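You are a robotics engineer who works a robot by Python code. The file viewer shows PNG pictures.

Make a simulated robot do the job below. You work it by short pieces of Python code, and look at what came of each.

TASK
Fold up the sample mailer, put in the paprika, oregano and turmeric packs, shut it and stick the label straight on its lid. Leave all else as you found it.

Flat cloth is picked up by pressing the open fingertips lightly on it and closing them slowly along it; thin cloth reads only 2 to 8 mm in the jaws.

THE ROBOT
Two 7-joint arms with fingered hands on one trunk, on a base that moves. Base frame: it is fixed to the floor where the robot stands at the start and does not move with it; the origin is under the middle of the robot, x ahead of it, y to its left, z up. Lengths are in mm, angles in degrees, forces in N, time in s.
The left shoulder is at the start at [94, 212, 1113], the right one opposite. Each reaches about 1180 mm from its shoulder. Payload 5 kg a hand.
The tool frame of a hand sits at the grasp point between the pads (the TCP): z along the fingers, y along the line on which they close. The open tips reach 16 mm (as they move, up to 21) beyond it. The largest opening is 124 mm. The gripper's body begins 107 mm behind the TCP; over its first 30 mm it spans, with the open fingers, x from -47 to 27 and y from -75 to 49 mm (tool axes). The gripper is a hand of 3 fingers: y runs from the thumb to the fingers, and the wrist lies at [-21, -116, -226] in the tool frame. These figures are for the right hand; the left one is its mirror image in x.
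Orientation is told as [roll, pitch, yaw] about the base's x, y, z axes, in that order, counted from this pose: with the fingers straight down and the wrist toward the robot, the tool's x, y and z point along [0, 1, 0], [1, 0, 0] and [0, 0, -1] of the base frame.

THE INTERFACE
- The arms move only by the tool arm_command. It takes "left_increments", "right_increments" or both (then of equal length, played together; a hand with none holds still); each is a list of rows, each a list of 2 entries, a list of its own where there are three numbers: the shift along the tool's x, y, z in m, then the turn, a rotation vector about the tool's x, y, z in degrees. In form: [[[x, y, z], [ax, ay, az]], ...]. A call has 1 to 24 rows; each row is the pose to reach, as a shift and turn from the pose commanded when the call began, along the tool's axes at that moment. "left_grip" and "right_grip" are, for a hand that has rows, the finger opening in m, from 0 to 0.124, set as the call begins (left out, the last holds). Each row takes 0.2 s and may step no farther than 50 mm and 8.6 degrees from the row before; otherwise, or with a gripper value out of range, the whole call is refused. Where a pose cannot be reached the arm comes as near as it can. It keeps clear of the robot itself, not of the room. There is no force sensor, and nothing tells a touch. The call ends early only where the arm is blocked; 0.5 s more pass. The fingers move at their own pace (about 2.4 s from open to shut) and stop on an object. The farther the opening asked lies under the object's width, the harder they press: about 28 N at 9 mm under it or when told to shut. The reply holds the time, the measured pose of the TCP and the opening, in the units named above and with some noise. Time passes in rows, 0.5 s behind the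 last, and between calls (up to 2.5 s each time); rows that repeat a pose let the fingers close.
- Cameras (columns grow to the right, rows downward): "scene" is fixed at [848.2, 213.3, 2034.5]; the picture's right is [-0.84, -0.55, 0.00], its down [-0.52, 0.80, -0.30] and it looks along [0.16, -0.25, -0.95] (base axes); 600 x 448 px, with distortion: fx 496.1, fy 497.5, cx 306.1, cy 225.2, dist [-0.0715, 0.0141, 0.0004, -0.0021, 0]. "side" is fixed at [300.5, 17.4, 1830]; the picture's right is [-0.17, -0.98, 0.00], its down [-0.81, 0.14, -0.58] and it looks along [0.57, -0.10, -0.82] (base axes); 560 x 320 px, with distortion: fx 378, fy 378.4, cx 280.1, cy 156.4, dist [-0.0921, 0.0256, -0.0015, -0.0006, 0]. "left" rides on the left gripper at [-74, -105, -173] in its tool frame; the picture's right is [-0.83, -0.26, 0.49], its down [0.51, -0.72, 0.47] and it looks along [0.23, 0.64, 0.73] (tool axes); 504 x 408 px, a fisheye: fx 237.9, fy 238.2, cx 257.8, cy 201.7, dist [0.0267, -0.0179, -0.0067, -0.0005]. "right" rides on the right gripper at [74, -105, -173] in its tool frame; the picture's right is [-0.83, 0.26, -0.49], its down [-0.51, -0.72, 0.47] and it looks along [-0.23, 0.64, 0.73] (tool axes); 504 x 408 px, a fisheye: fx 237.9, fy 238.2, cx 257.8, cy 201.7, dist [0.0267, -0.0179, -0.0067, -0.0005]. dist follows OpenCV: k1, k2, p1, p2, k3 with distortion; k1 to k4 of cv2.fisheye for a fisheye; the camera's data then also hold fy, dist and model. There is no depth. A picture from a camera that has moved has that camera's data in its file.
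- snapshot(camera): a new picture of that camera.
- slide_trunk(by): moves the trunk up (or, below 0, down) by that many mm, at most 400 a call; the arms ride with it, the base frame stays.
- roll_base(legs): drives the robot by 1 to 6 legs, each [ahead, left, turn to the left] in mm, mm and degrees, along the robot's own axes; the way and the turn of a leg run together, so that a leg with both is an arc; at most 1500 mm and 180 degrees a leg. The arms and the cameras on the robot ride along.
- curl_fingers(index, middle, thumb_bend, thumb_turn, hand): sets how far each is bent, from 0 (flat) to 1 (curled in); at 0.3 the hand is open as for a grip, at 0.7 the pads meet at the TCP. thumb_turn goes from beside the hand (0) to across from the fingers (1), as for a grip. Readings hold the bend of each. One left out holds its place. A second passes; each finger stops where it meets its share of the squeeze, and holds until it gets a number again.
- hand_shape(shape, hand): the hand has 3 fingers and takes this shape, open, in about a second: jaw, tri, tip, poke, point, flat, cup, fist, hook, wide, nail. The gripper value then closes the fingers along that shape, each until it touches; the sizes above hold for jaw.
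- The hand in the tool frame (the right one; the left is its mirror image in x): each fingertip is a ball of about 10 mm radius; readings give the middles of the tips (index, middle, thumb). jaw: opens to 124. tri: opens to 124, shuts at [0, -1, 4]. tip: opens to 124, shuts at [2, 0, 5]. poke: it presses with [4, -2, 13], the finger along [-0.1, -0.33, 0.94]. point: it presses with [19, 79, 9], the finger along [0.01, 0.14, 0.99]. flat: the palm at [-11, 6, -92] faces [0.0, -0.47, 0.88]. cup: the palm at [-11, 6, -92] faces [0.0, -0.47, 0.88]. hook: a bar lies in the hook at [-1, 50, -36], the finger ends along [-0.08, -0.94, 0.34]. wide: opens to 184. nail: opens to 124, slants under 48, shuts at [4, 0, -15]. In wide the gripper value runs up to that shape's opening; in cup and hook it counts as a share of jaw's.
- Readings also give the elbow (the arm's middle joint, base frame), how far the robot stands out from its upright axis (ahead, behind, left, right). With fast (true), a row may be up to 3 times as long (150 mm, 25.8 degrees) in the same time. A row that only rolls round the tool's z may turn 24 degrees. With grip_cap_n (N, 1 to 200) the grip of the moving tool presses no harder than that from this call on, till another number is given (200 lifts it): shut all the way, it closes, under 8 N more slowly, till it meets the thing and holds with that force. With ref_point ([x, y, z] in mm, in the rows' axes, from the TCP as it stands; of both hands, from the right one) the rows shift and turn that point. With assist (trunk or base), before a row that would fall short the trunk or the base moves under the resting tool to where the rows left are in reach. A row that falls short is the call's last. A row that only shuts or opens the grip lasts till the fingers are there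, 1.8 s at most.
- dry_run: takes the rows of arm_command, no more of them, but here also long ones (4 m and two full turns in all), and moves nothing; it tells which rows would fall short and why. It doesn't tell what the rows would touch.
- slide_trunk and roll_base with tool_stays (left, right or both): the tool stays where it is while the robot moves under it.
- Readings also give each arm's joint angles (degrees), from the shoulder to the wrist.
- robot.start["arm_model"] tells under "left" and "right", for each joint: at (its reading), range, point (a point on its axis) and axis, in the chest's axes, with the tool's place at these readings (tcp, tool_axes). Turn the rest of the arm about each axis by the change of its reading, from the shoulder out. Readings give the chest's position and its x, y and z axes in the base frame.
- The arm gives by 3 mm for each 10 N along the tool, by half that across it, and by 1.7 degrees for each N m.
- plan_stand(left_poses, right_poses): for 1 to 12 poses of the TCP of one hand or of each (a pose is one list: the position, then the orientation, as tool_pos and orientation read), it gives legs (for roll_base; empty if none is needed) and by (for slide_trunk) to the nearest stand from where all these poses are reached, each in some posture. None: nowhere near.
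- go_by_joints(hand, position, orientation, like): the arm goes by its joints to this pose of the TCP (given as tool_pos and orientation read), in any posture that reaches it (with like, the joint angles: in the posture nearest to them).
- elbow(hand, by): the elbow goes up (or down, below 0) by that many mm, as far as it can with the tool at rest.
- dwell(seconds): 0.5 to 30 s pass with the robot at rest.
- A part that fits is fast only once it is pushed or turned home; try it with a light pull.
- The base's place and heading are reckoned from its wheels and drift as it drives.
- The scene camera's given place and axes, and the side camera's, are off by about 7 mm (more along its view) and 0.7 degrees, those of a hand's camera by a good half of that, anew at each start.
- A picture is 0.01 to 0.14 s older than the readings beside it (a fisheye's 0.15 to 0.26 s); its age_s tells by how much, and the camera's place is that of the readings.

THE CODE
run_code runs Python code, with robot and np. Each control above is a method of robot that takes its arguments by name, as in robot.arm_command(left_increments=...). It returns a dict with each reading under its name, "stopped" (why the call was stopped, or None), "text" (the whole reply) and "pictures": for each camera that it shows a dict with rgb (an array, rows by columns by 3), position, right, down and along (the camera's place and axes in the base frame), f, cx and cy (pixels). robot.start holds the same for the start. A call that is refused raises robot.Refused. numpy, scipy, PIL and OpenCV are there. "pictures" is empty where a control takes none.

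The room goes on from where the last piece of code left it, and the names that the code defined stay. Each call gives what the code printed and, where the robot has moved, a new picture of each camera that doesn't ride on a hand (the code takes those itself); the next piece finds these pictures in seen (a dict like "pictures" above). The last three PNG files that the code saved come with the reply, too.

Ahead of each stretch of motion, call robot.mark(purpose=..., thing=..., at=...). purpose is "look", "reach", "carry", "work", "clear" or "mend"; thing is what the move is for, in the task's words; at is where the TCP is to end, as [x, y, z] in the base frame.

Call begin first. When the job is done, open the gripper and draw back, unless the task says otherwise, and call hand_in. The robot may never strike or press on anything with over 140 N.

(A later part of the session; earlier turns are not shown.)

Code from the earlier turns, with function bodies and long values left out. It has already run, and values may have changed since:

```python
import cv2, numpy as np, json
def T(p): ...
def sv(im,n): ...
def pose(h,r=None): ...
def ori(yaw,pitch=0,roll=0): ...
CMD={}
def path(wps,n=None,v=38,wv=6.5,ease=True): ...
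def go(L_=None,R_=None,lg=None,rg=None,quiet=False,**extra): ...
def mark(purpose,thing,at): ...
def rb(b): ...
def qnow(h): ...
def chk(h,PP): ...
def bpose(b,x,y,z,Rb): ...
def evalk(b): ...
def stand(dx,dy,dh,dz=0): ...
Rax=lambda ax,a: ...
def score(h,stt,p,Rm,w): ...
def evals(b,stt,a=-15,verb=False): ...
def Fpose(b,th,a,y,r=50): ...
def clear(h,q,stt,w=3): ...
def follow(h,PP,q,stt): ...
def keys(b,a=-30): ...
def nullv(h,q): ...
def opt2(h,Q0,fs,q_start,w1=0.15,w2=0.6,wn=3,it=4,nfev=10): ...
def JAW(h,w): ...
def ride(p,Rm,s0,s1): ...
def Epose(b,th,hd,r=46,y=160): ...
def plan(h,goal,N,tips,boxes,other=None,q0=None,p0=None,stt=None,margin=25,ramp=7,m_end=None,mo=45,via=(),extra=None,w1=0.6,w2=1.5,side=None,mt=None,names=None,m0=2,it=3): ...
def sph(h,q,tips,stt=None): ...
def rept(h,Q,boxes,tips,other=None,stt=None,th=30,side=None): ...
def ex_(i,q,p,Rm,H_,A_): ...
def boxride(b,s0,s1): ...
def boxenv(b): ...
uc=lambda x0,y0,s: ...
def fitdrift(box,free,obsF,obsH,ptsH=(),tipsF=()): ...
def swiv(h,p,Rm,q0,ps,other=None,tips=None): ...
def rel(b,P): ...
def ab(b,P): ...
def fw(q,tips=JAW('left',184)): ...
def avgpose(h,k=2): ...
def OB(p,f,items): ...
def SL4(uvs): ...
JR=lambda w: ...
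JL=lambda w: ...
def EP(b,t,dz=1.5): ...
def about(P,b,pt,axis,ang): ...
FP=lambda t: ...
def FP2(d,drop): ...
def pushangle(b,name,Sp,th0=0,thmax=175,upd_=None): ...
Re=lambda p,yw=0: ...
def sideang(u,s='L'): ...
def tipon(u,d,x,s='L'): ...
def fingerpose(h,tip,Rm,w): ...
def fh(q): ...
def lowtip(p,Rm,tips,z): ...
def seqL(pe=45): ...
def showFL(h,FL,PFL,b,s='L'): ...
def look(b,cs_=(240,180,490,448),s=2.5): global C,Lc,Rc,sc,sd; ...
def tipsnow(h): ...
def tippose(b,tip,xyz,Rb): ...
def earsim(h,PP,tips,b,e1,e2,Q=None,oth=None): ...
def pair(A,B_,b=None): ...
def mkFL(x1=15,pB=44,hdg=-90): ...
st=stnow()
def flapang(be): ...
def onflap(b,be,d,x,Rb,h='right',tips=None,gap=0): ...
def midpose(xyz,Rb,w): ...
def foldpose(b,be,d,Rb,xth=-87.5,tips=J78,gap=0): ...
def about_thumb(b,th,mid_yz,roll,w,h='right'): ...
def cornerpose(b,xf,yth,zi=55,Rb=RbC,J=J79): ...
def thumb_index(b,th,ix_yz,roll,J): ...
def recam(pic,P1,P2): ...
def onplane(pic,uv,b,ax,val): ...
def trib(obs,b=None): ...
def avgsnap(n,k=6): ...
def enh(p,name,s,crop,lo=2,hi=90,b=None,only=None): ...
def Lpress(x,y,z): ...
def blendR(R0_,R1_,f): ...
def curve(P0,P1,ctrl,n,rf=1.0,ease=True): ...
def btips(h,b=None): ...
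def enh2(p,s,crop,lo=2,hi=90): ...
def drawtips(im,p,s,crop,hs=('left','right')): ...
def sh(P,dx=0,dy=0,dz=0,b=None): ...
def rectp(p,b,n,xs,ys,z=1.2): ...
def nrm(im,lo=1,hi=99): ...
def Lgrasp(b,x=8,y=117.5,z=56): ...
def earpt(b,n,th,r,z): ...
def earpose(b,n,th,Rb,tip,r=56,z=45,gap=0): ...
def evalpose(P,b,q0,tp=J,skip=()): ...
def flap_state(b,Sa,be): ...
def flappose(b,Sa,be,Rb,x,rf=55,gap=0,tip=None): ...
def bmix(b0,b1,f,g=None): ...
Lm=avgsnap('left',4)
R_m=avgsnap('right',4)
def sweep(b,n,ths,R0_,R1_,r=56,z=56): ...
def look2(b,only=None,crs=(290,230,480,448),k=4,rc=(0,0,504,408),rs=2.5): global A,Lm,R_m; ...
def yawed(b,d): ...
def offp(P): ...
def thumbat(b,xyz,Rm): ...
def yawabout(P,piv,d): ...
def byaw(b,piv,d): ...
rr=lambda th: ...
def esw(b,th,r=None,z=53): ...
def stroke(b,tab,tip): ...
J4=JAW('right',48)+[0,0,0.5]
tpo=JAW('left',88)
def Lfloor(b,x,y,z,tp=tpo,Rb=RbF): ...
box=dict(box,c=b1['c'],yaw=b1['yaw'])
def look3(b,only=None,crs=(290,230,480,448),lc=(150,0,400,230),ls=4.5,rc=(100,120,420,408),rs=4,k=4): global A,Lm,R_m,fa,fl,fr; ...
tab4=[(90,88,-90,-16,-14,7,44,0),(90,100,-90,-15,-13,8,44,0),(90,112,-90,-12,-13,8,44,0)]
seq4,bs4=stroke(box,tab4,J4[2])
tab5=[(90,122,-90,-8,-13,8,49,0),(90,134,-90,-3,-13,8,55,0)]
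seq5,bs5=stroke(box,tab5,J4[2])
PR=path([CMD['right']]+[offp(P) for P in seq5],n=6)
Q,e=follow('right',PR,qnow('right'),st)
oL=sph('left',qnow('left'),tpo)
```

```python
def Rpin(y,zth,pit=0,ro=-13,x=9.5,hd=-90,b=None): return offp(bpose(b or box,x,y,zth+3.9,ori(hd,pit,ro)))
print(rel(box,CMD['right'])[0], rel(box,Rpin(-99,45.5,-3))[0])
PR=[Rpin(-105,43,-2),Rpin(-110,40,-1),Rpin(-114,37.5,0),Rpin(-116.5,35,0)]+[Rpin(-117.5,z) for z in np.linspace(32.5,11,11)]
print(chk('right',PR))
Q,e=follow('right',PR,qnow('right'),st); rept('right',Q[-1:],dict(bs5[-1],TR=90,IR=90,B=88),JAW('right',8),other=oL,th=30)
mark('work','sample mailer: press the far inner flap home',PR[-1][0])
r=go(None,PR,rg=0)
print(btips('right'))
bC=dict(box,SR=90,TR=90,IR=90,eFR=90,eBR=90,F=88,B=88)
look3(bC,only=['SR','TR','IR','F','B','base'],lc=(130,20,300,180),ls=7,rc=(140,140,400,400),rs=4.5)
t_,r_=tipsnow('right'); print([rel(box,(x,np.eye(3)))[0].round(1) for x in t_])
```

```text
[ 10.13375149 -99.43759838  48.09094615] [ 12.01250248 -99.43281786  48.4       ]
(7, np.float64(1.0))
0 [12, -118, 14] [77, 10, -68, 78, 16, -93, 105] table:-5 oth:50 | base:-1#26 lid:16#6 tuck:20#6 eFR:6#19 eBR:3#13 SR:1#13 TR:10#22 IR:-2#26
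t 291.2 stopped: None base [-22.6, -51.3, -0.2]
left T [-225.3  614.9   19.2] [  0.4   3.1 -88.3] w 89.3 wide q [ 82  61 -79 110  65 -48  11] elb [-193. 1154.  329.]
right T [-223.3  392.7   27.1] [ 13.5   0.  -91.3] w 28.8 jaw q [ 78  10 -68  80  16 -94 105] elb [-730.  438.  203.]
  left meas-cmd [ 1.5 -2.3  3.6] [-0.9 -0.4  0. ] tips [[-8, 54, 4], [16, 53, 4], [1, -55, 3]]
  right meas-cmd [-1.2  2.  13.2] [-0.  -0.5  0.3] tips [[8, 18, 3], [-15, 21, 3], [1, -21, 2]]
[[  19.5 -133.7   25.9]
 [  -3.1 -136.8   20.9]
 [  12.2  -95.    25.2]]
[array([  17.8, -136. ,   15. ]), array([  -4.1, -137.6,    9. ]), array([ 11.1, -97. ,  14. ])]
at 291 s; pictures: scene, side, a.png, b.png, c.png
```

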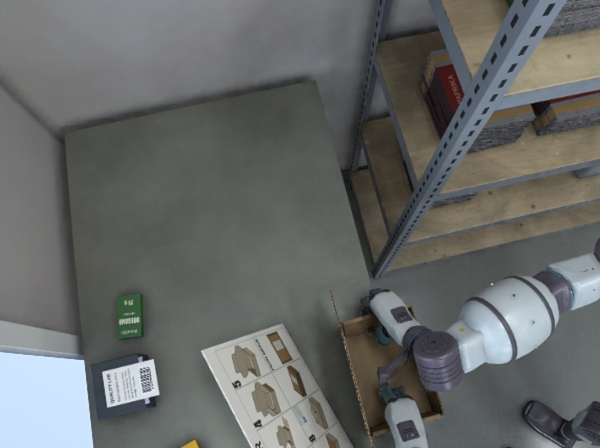

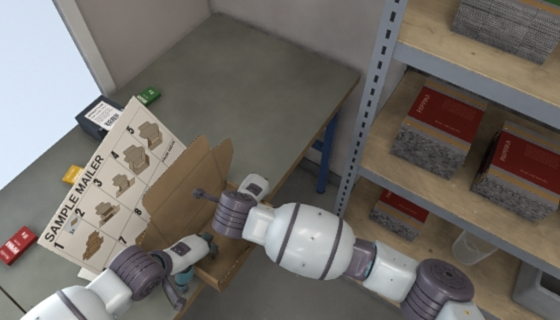

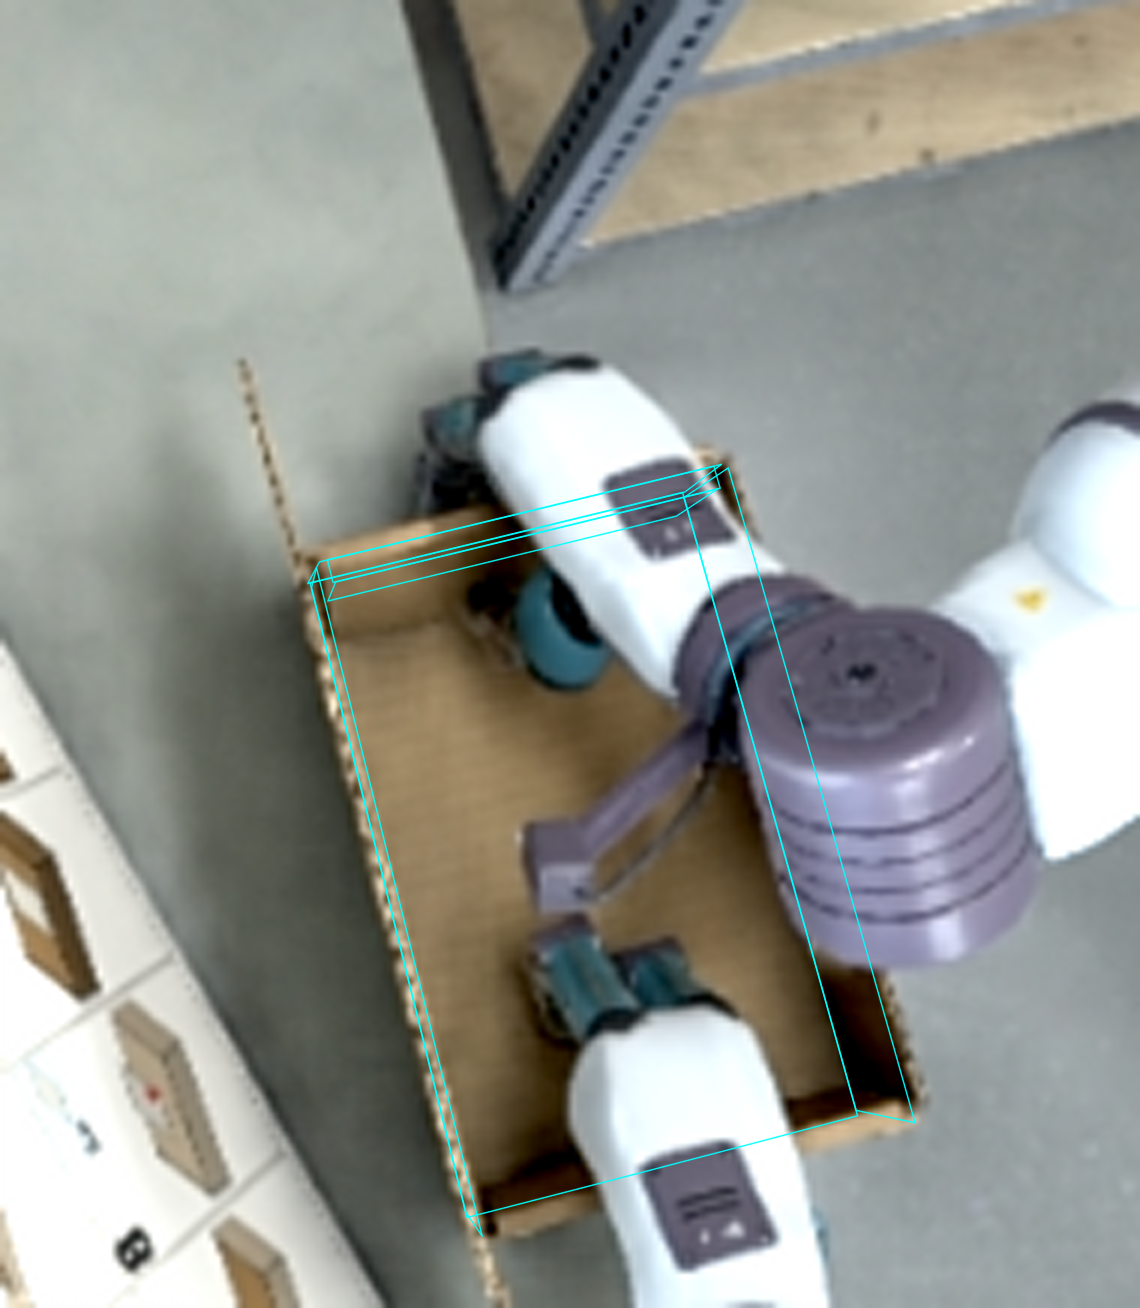

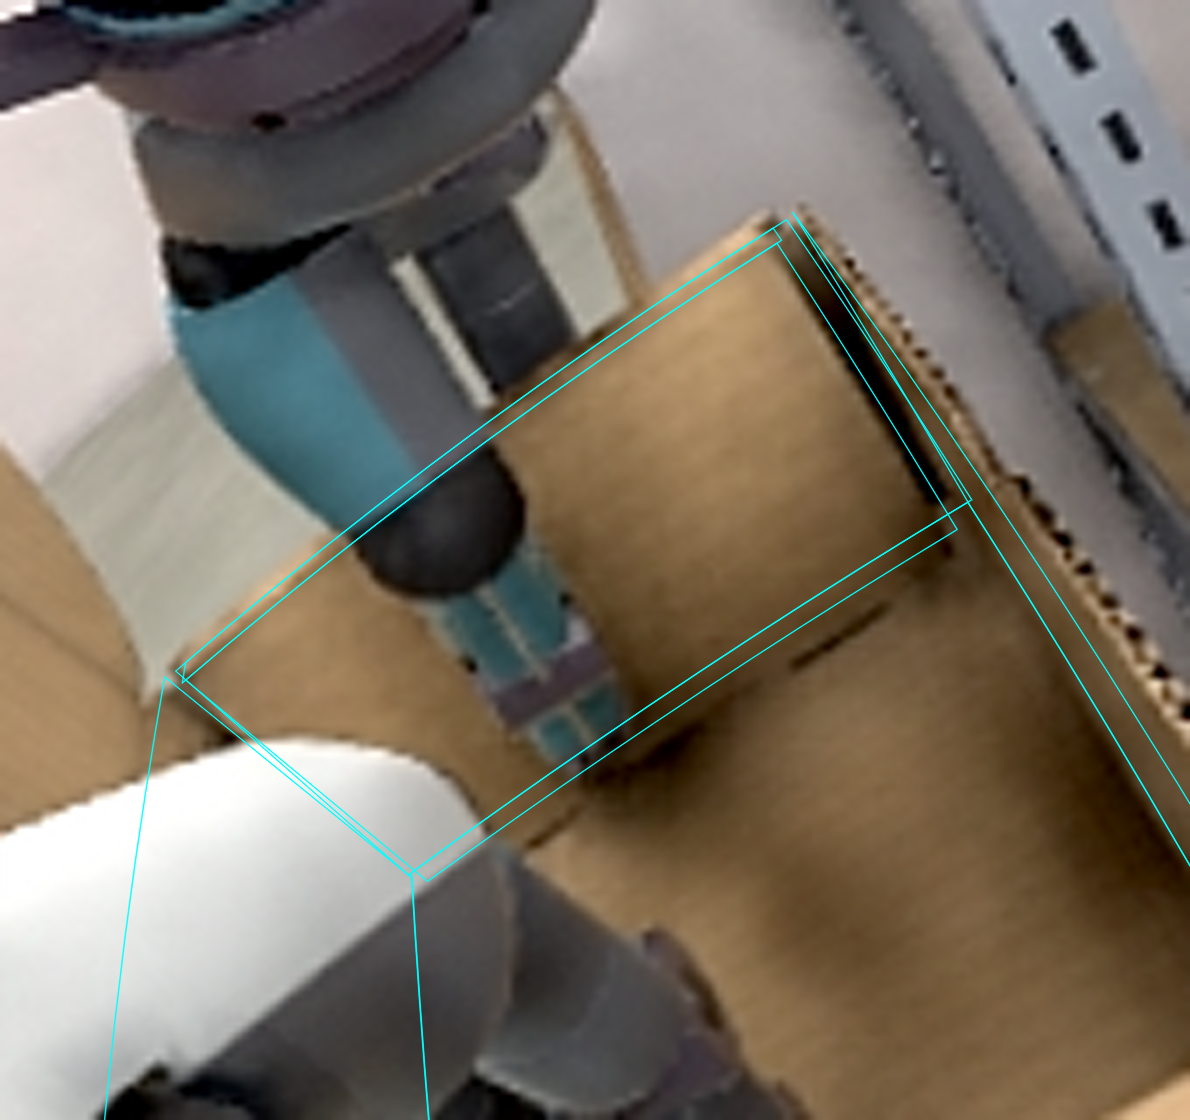

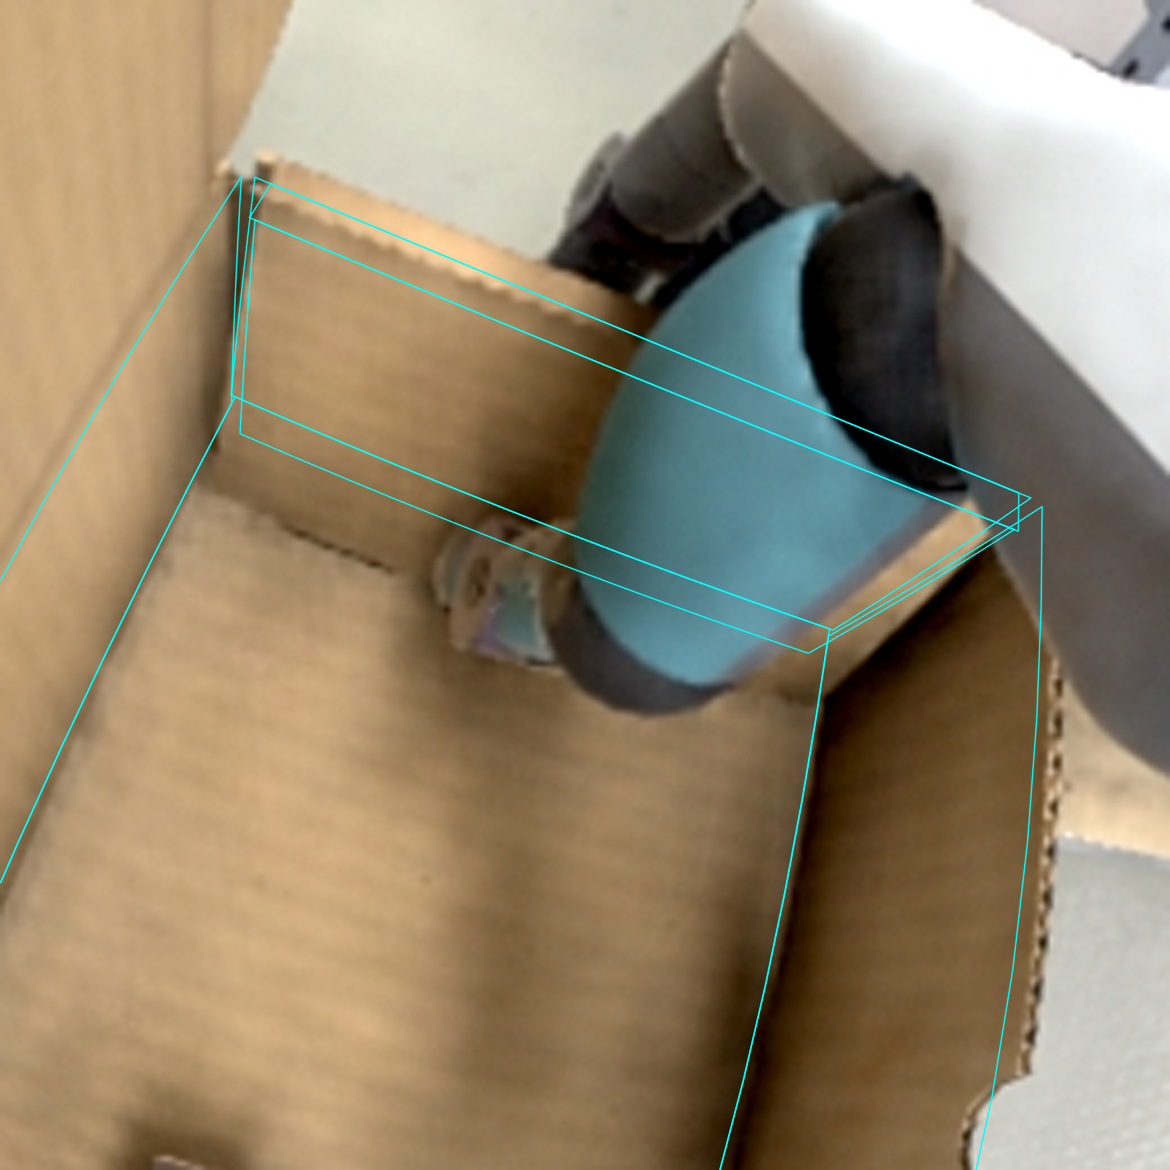

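```python
print(r_['text'][:2500])
print(T(R_m['position']), pose('right')[0]+pose('right')[1]@np.array([74,-105,-173]))
```

```text
every row is in reach
right fingertips at the last pose, as now bent (base frame): [[827.0, 18.0, 867.0], [813.0, 1.0, 861.0], [794.0, 40.0, 866.0]]
[-195.70227604  501.7493056   218.69324512] [-189.42294366  497.02054616  212.59495315]
at 291 s; pictures: none, as the robot has not moved
```

```python
PR=[Rpin(-118.5,z) for z in (14,17,19,19,19)]
r=go(None,PR)
print(btips('right'))
look3(None,lc=(130,20,300,180),ls=7,rc=(140,140,400,400),rs=4.5)
t_,r_=tipsnow('right'); print([rel(box,(x,np.eye(3)))[0].round(1) for x in t_])
```

```text
t 292.7 stopped: None base [-22.5, -51.3, -0.2]
left T [-224.9  616.1   19. ] [  0.4   3.3 -88.3] w 88.3 wide q [ 82  61 -79 110  66 -48  11] elb [-193. 1154.  329.]
right T [-223.2  391.3   25.2] [ 13.3  -0.2 -91.3] w 23.4 jaw q [ 78  10 -68  80  16 -94 105] elb [-728.  437.  202.]
  left meas-cmd [ 1.9 -1.1  3.4] [-0.7 -0.4 -0. ] tips [[-8, 53, 5], [15, 52, 5], [1, -55, 3]]
  right meas-cmd [-1.1  1.6  3.3] [-0.2 -0.3  0.3] tips [[8, 15, 3], [-15, 17, 4], [1, -14, 1]]
[[  19.5 -132.7   24. ]
 [  -3.2 -134.8   18.3]
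 [  12.1 -102.9   24.3]]
[array([  17.9, -131.8,   23. ]), array([  -4.7, -132.6,   17. ]), array([  10.8, -106.9,   23. ])]
at 293 s; pictures: scene, side, a.png, b.png, c.png
```

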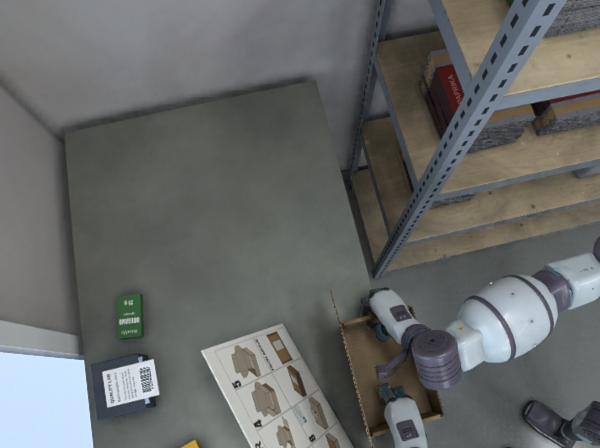

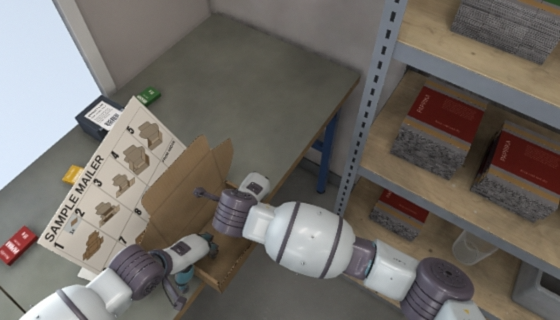

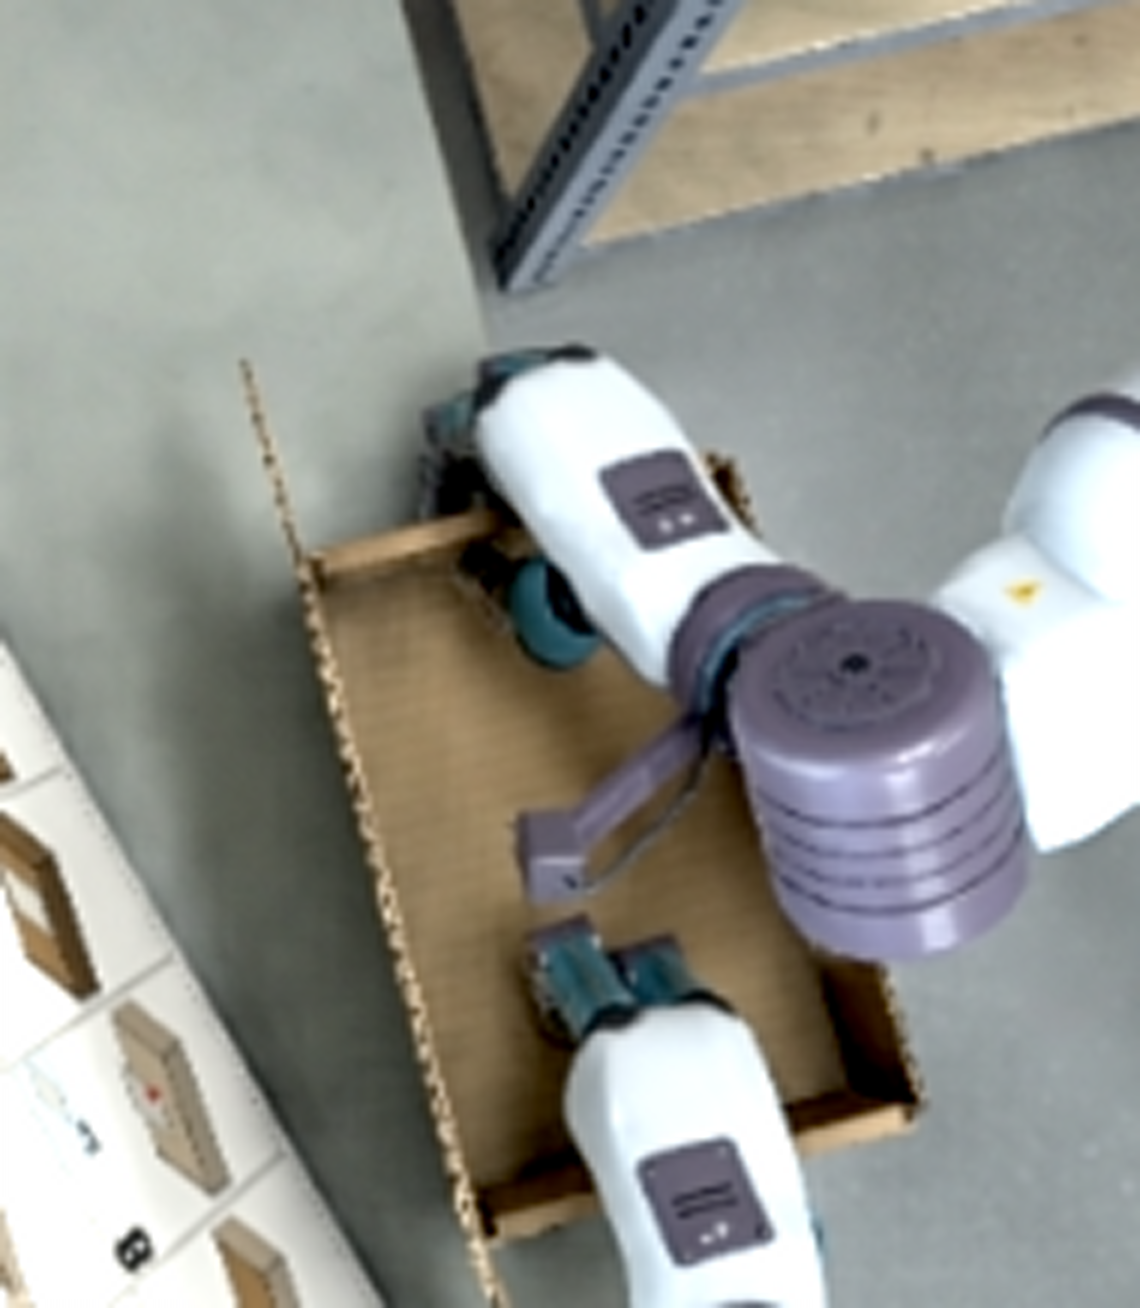

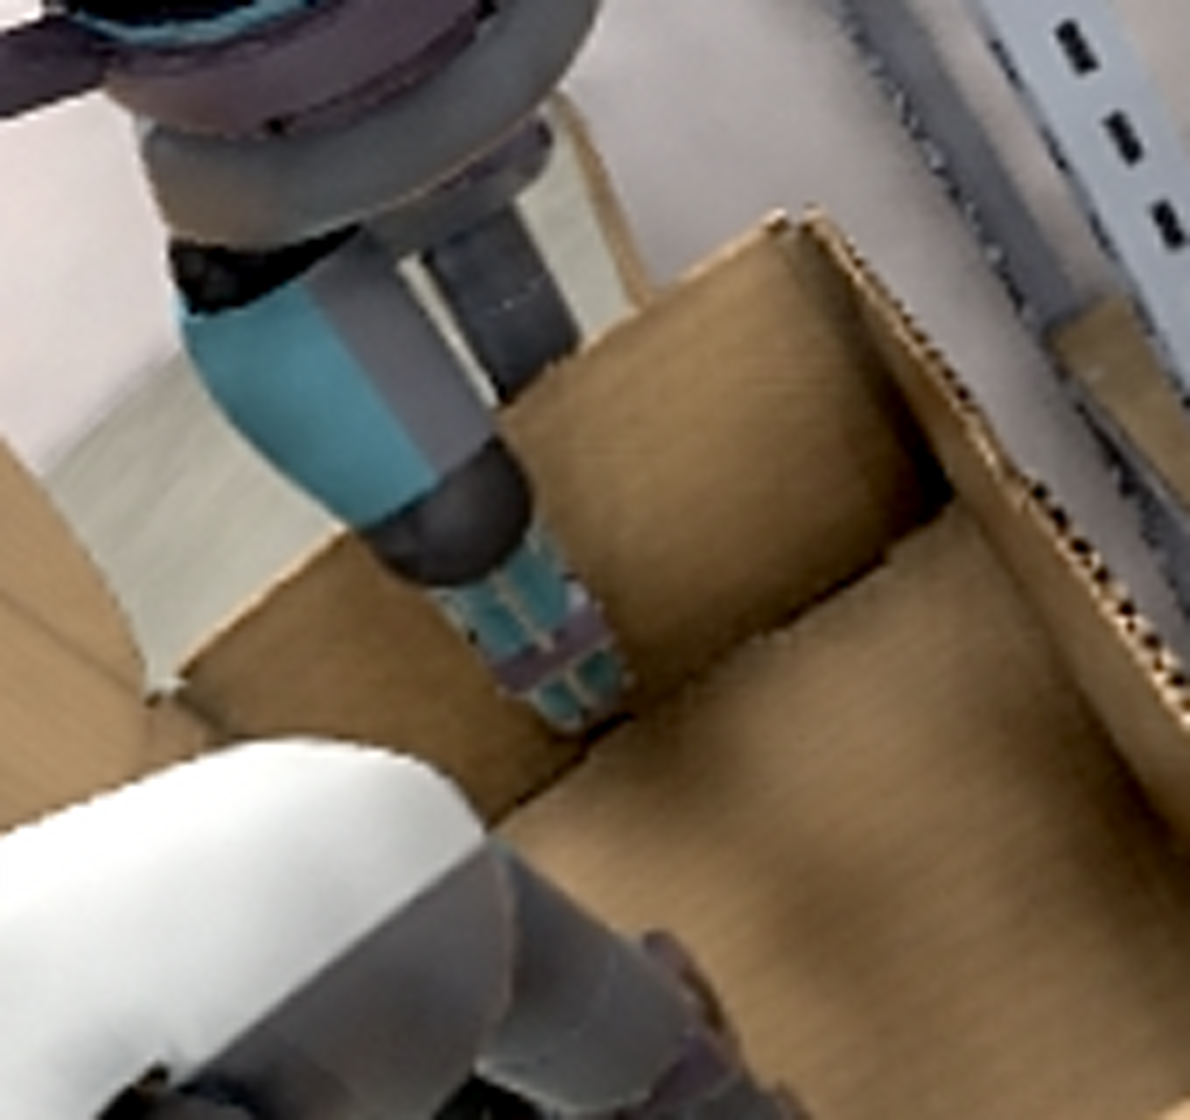

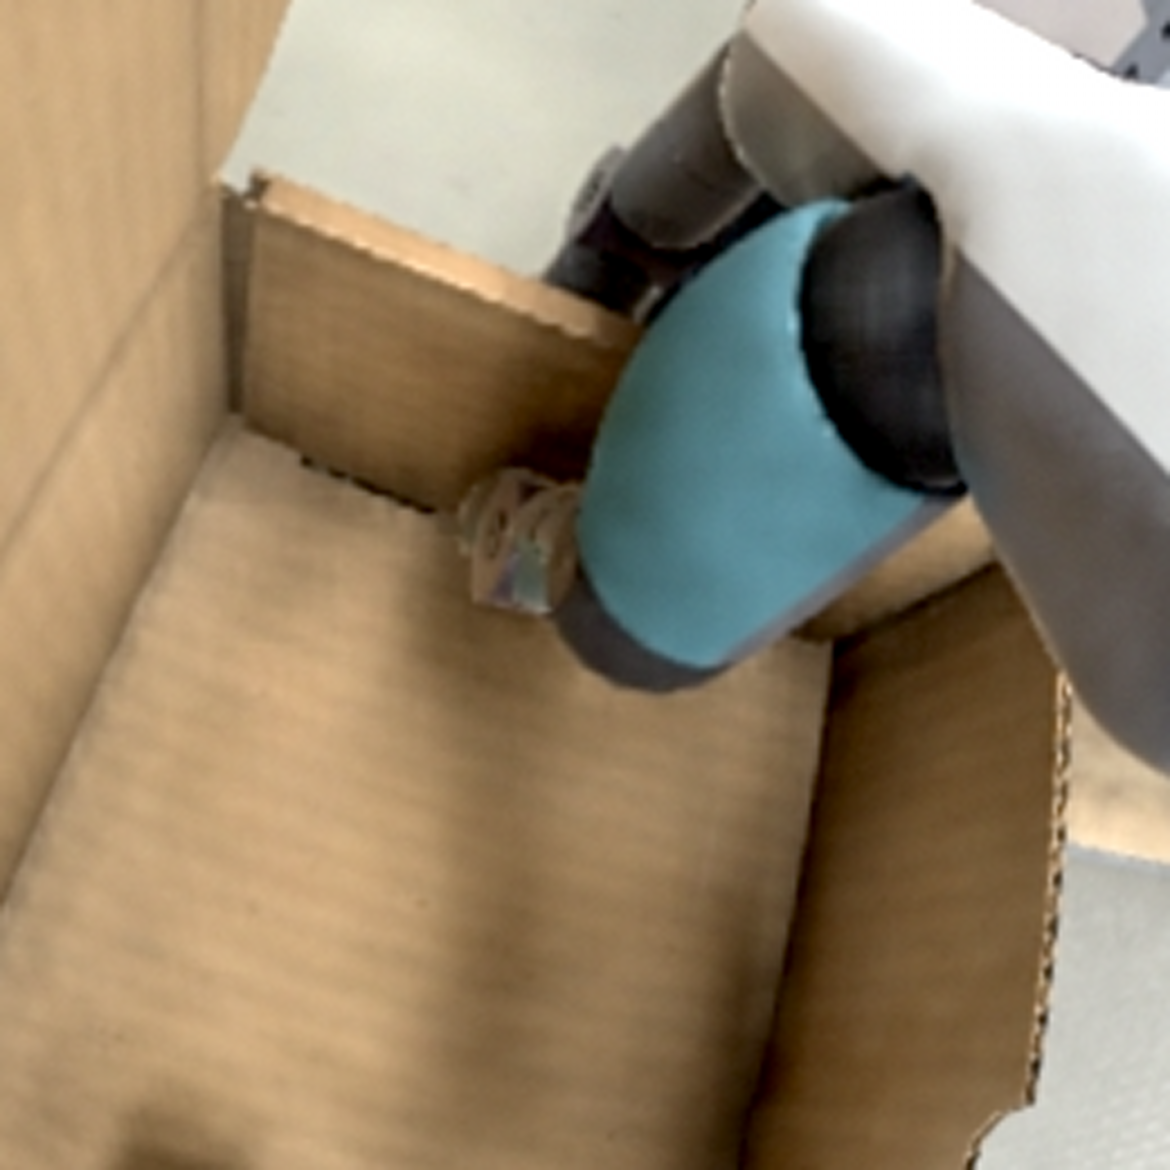

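```python
Lm0,Rm0=Lm,R_m
PR=[Rpin(-118.5,z) for z in (16,13,10.5,8.5,7)]
r=go(None,PR)
print(btips('right'))
look3(None,lc=(130,20,300,180),ls=7,rc=(140,140,400,400),rs=4.5)
t_,r_=tipsnow('right'); print([rel(box,(x,np.eye(3)))[0].round(1) for x in t_])
```

```text
t 294.6 stopped: None base [-22.6, -51.3, -0.2]
left T [-225.7  617.2   19.1] [  0.4   3.2 -88.3] w 89.0 wide q [ 82  61 -79 110  65 -48  11] elb [-193. 1154.  329.]
right T [-224.1  388.8   25. ] [ 13.6  -0.8 -91.5] w 13.8 jaw q [ 77  10 -68  80  15 -94 105] elb [-726.  436.  202.]
  left meas-cmd [1.  0.  3.5] [-0.8 -0.4 -0. ] tips [[-8, 53, 5], [16, 54, 5], [1, -56, 4]]
  right meas-cmd [-1.9 -0.9 15.1] [-0.8 -0.6  0.1] tips [[8, 13, 3], [-16, 14, 3], [0, -11, 1]]
[[  18.7 -133.1   24.2]
 [  -4.3 -133.7   18.9]
 [  10.5 -108.5   24.3]]
[array([  17.9, -131.8,   11. ]), array([  -4.7, -132.6,    5. ]), array([  10.8, -106.9,   11. ])]
at 295 s; pictures: scene, side, a.png, b.png, c.png
```

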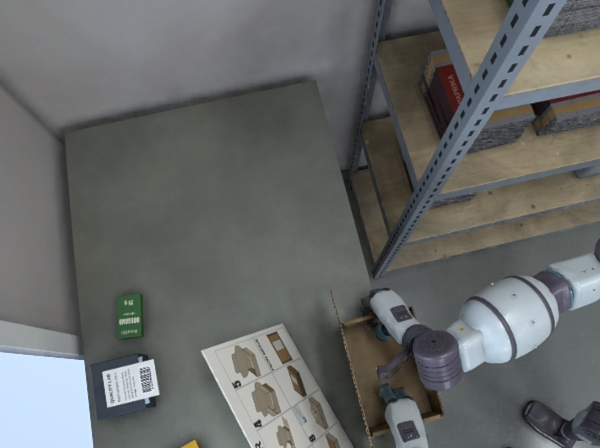

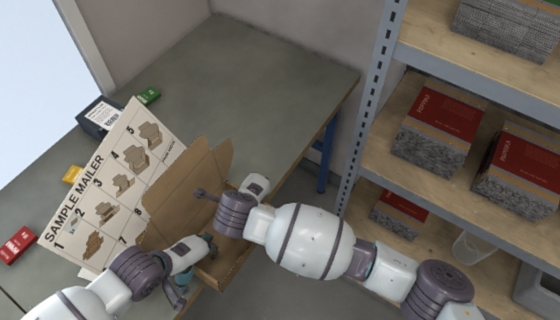

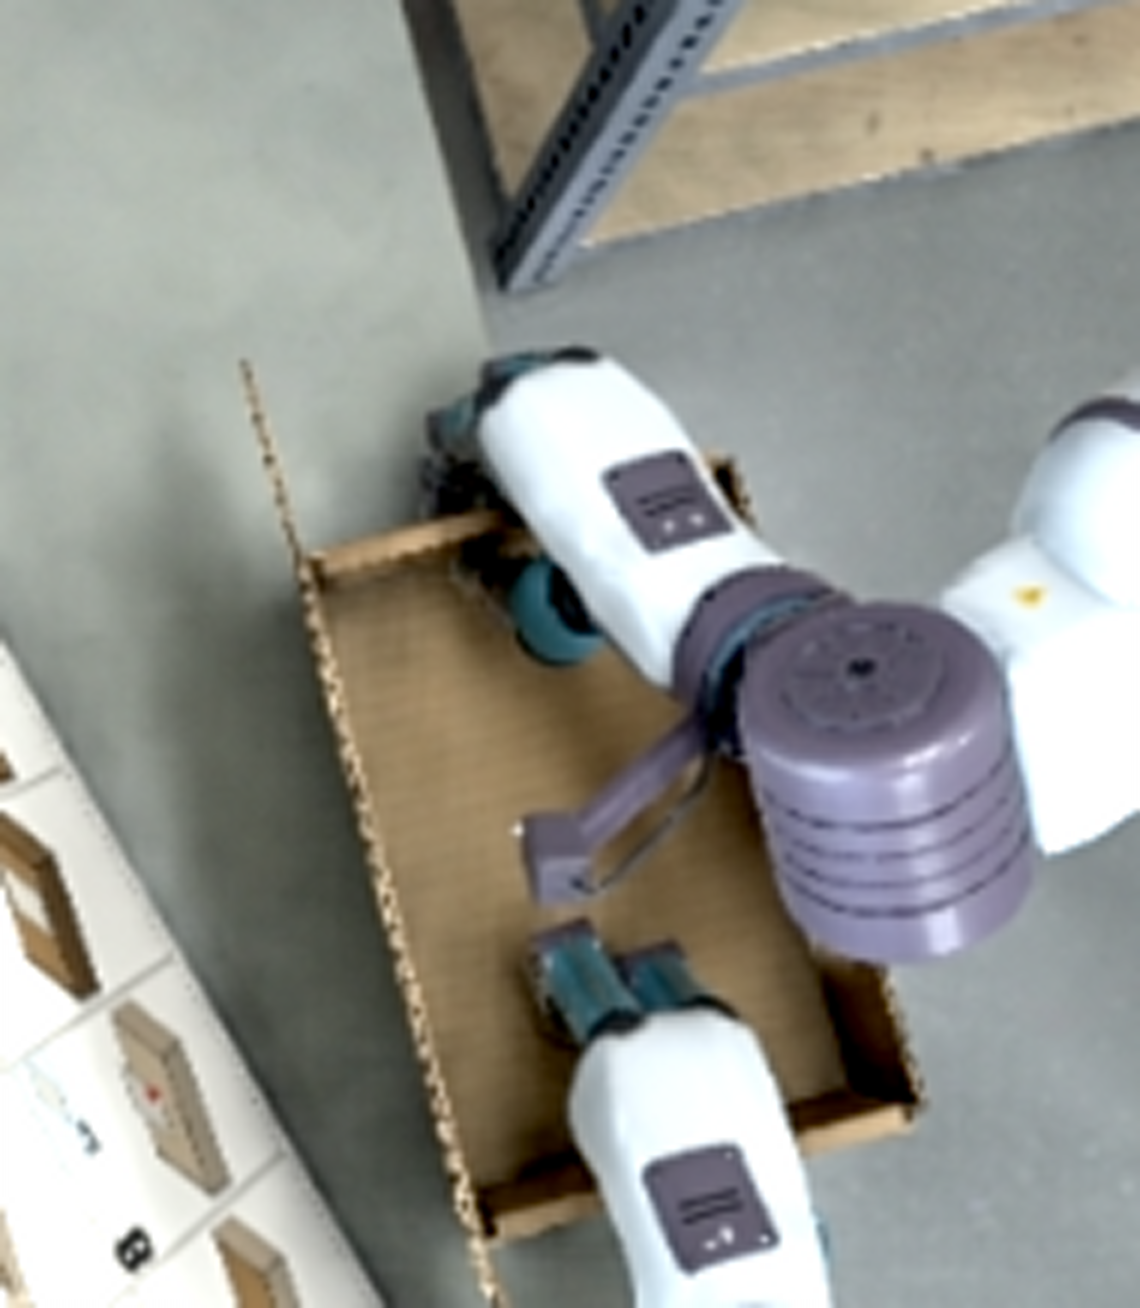

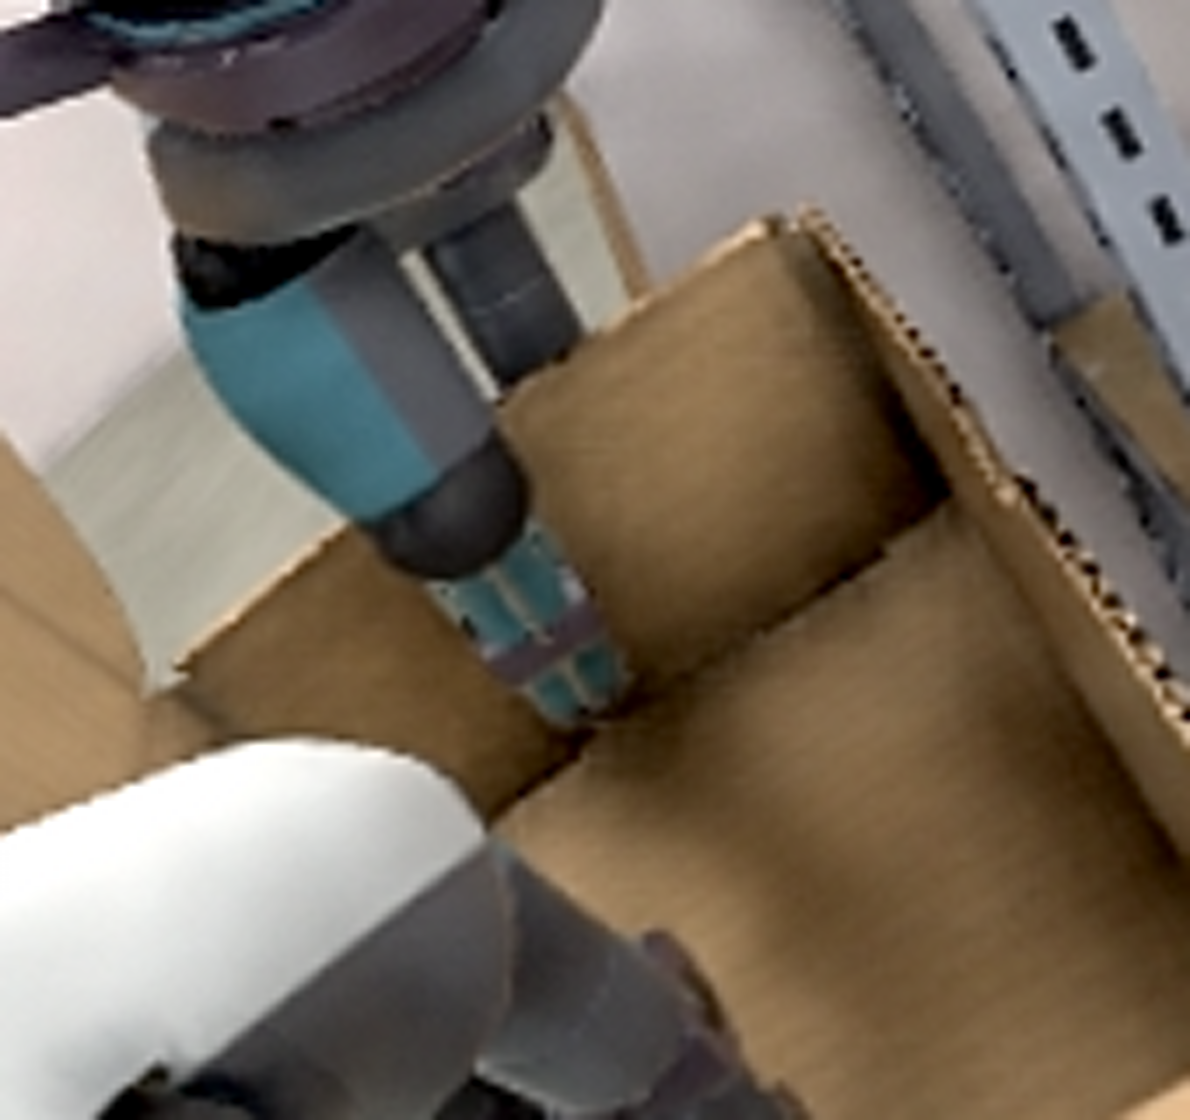

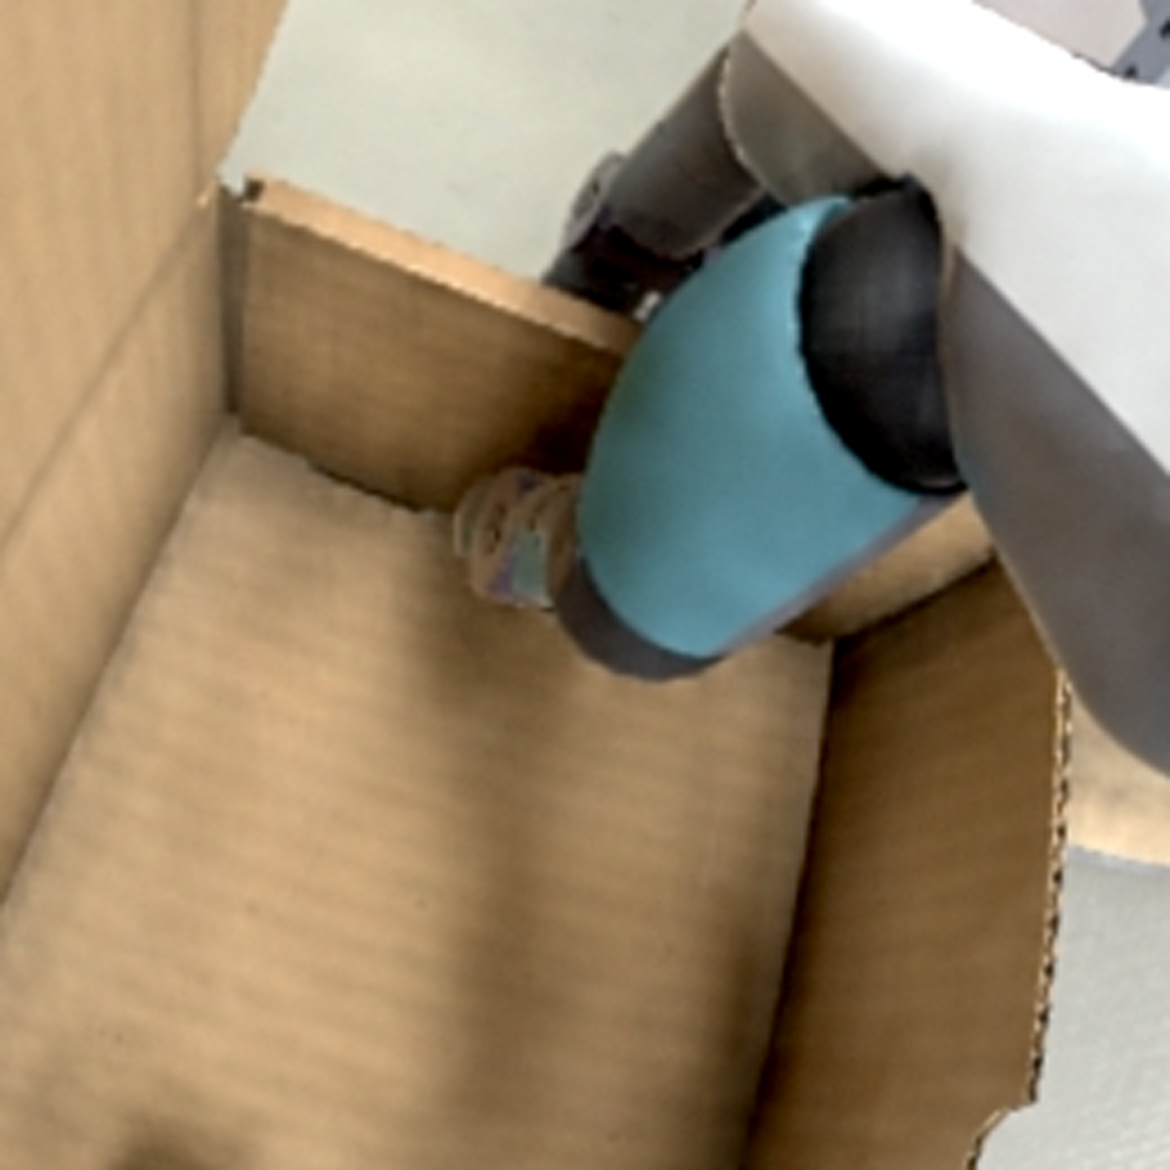

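```python
Lm=avgsnap('left',10); R_m=avgsnap('right',10)
c_=(215,40,285,125)
im=np.hstack([enh2(Lm0,9,c_,1,90),enh2(Lm,9,c_,1,90)]); sv(im,'a.png')
c_=(180,170,260,270)
im=np.hstack([enh2(Rm0,8,c_,1,90),enh2(R_m,8,c_,1,90)]); sv(im,'b.png')
```

```text
at 295 s; pictures: a.png, b.png
```

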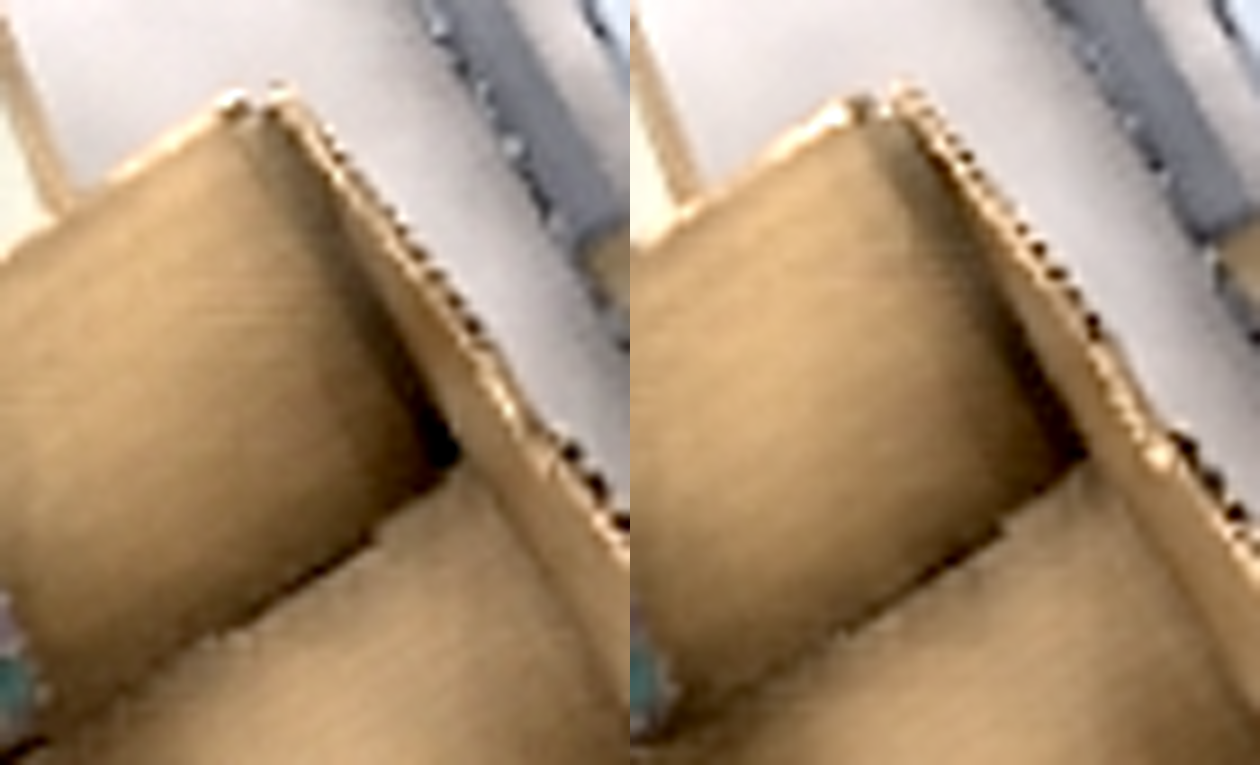

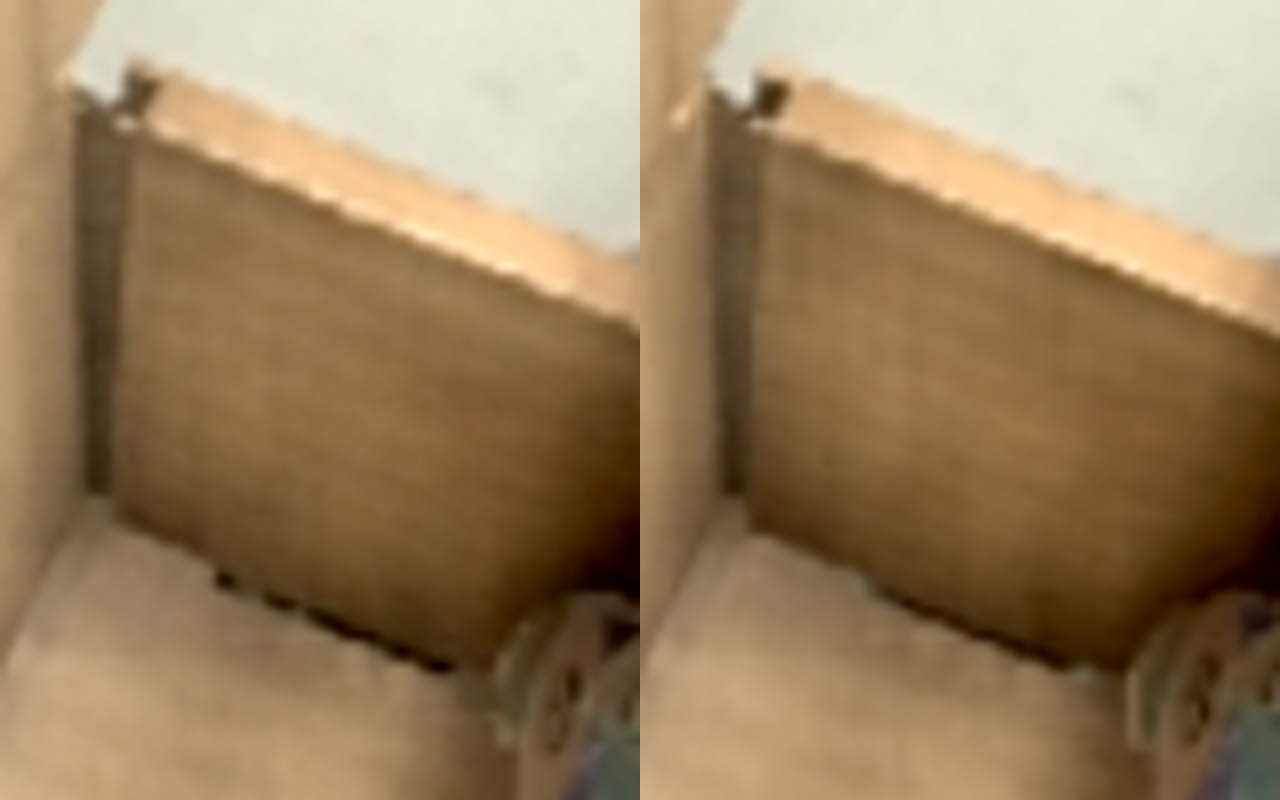

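```python
Lm1,Rm1=Lm,R_m
PR=[Rpin(-118.5,z,pit=p_) for z,p_ in ((6,1.2),(5,2.5),(4,3.8),(3,5),(2,6))]
Q,e=follow('right',[sh(PR[-1],dz=18)],qnow('right'),st); rept('right',Q[-1:],bC,JAW('right',8),other=oL,th=30)
r=go(None,PR)
print(btips('right'))
Lm=avgsnap('left',10); R_m=avgsnap('right',10)
c_=(215,40,285,125)
im=np.hstack([enh2(Lm1,9,c_,1,90),enh2(Lm,9,c_,1,90)]); sv(im,'a.png')
c_=(170,160,260,270)
im=np.hstack([enh2(Rm1,7,c_,1,90),enh2(R_m,7,c_,1,90)]); sv(im,'b.png')
```

```text
0 [12, -119, 23] [78, 9, -71, 79, 11, -96, 107] table:6 oth:34 | base:7#26 lid:13#6 tuck:19#6 eFR:5#19 eBR:3#26 SR:2#13 TR:15#22 IR:-4#26
t 295.9 stopped: None base [-22.6, -51.3, -0.2]
left T [-225.8  617.6   19.3] [  0.5   3.2 -88.2] w 88.9 wide q [ 82  61 -79 110  65 -48  11] elb [-193. 1154.  329.]
right T [-225.1  390.3   23.3] [ 13.9  -6.3 -92.9] w 13.8 jaw q [ 77   9 -71  80  10 -96 107] elb [-724.  443.  199.]
  left meas-cmd [1.  0.4 3.7] [-0.8 -0.5  0.1] tips [[-8, 53, 5], [16, 54, 5], [1, -56, 4]]
  right meas-cmd [-3.   0.5 18.4] [-0.5 -0.8  0.1] tips [[8, 13, 4], [-16, 14, 3], [1, -9, 1]]
[[  17.  -131.8   22.8]
 [  -5.7 -132.5   18.5]
 [  10.8 -109.2   21.6]]
at 296 s; pictures: scene, side, a.png, b.png
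```

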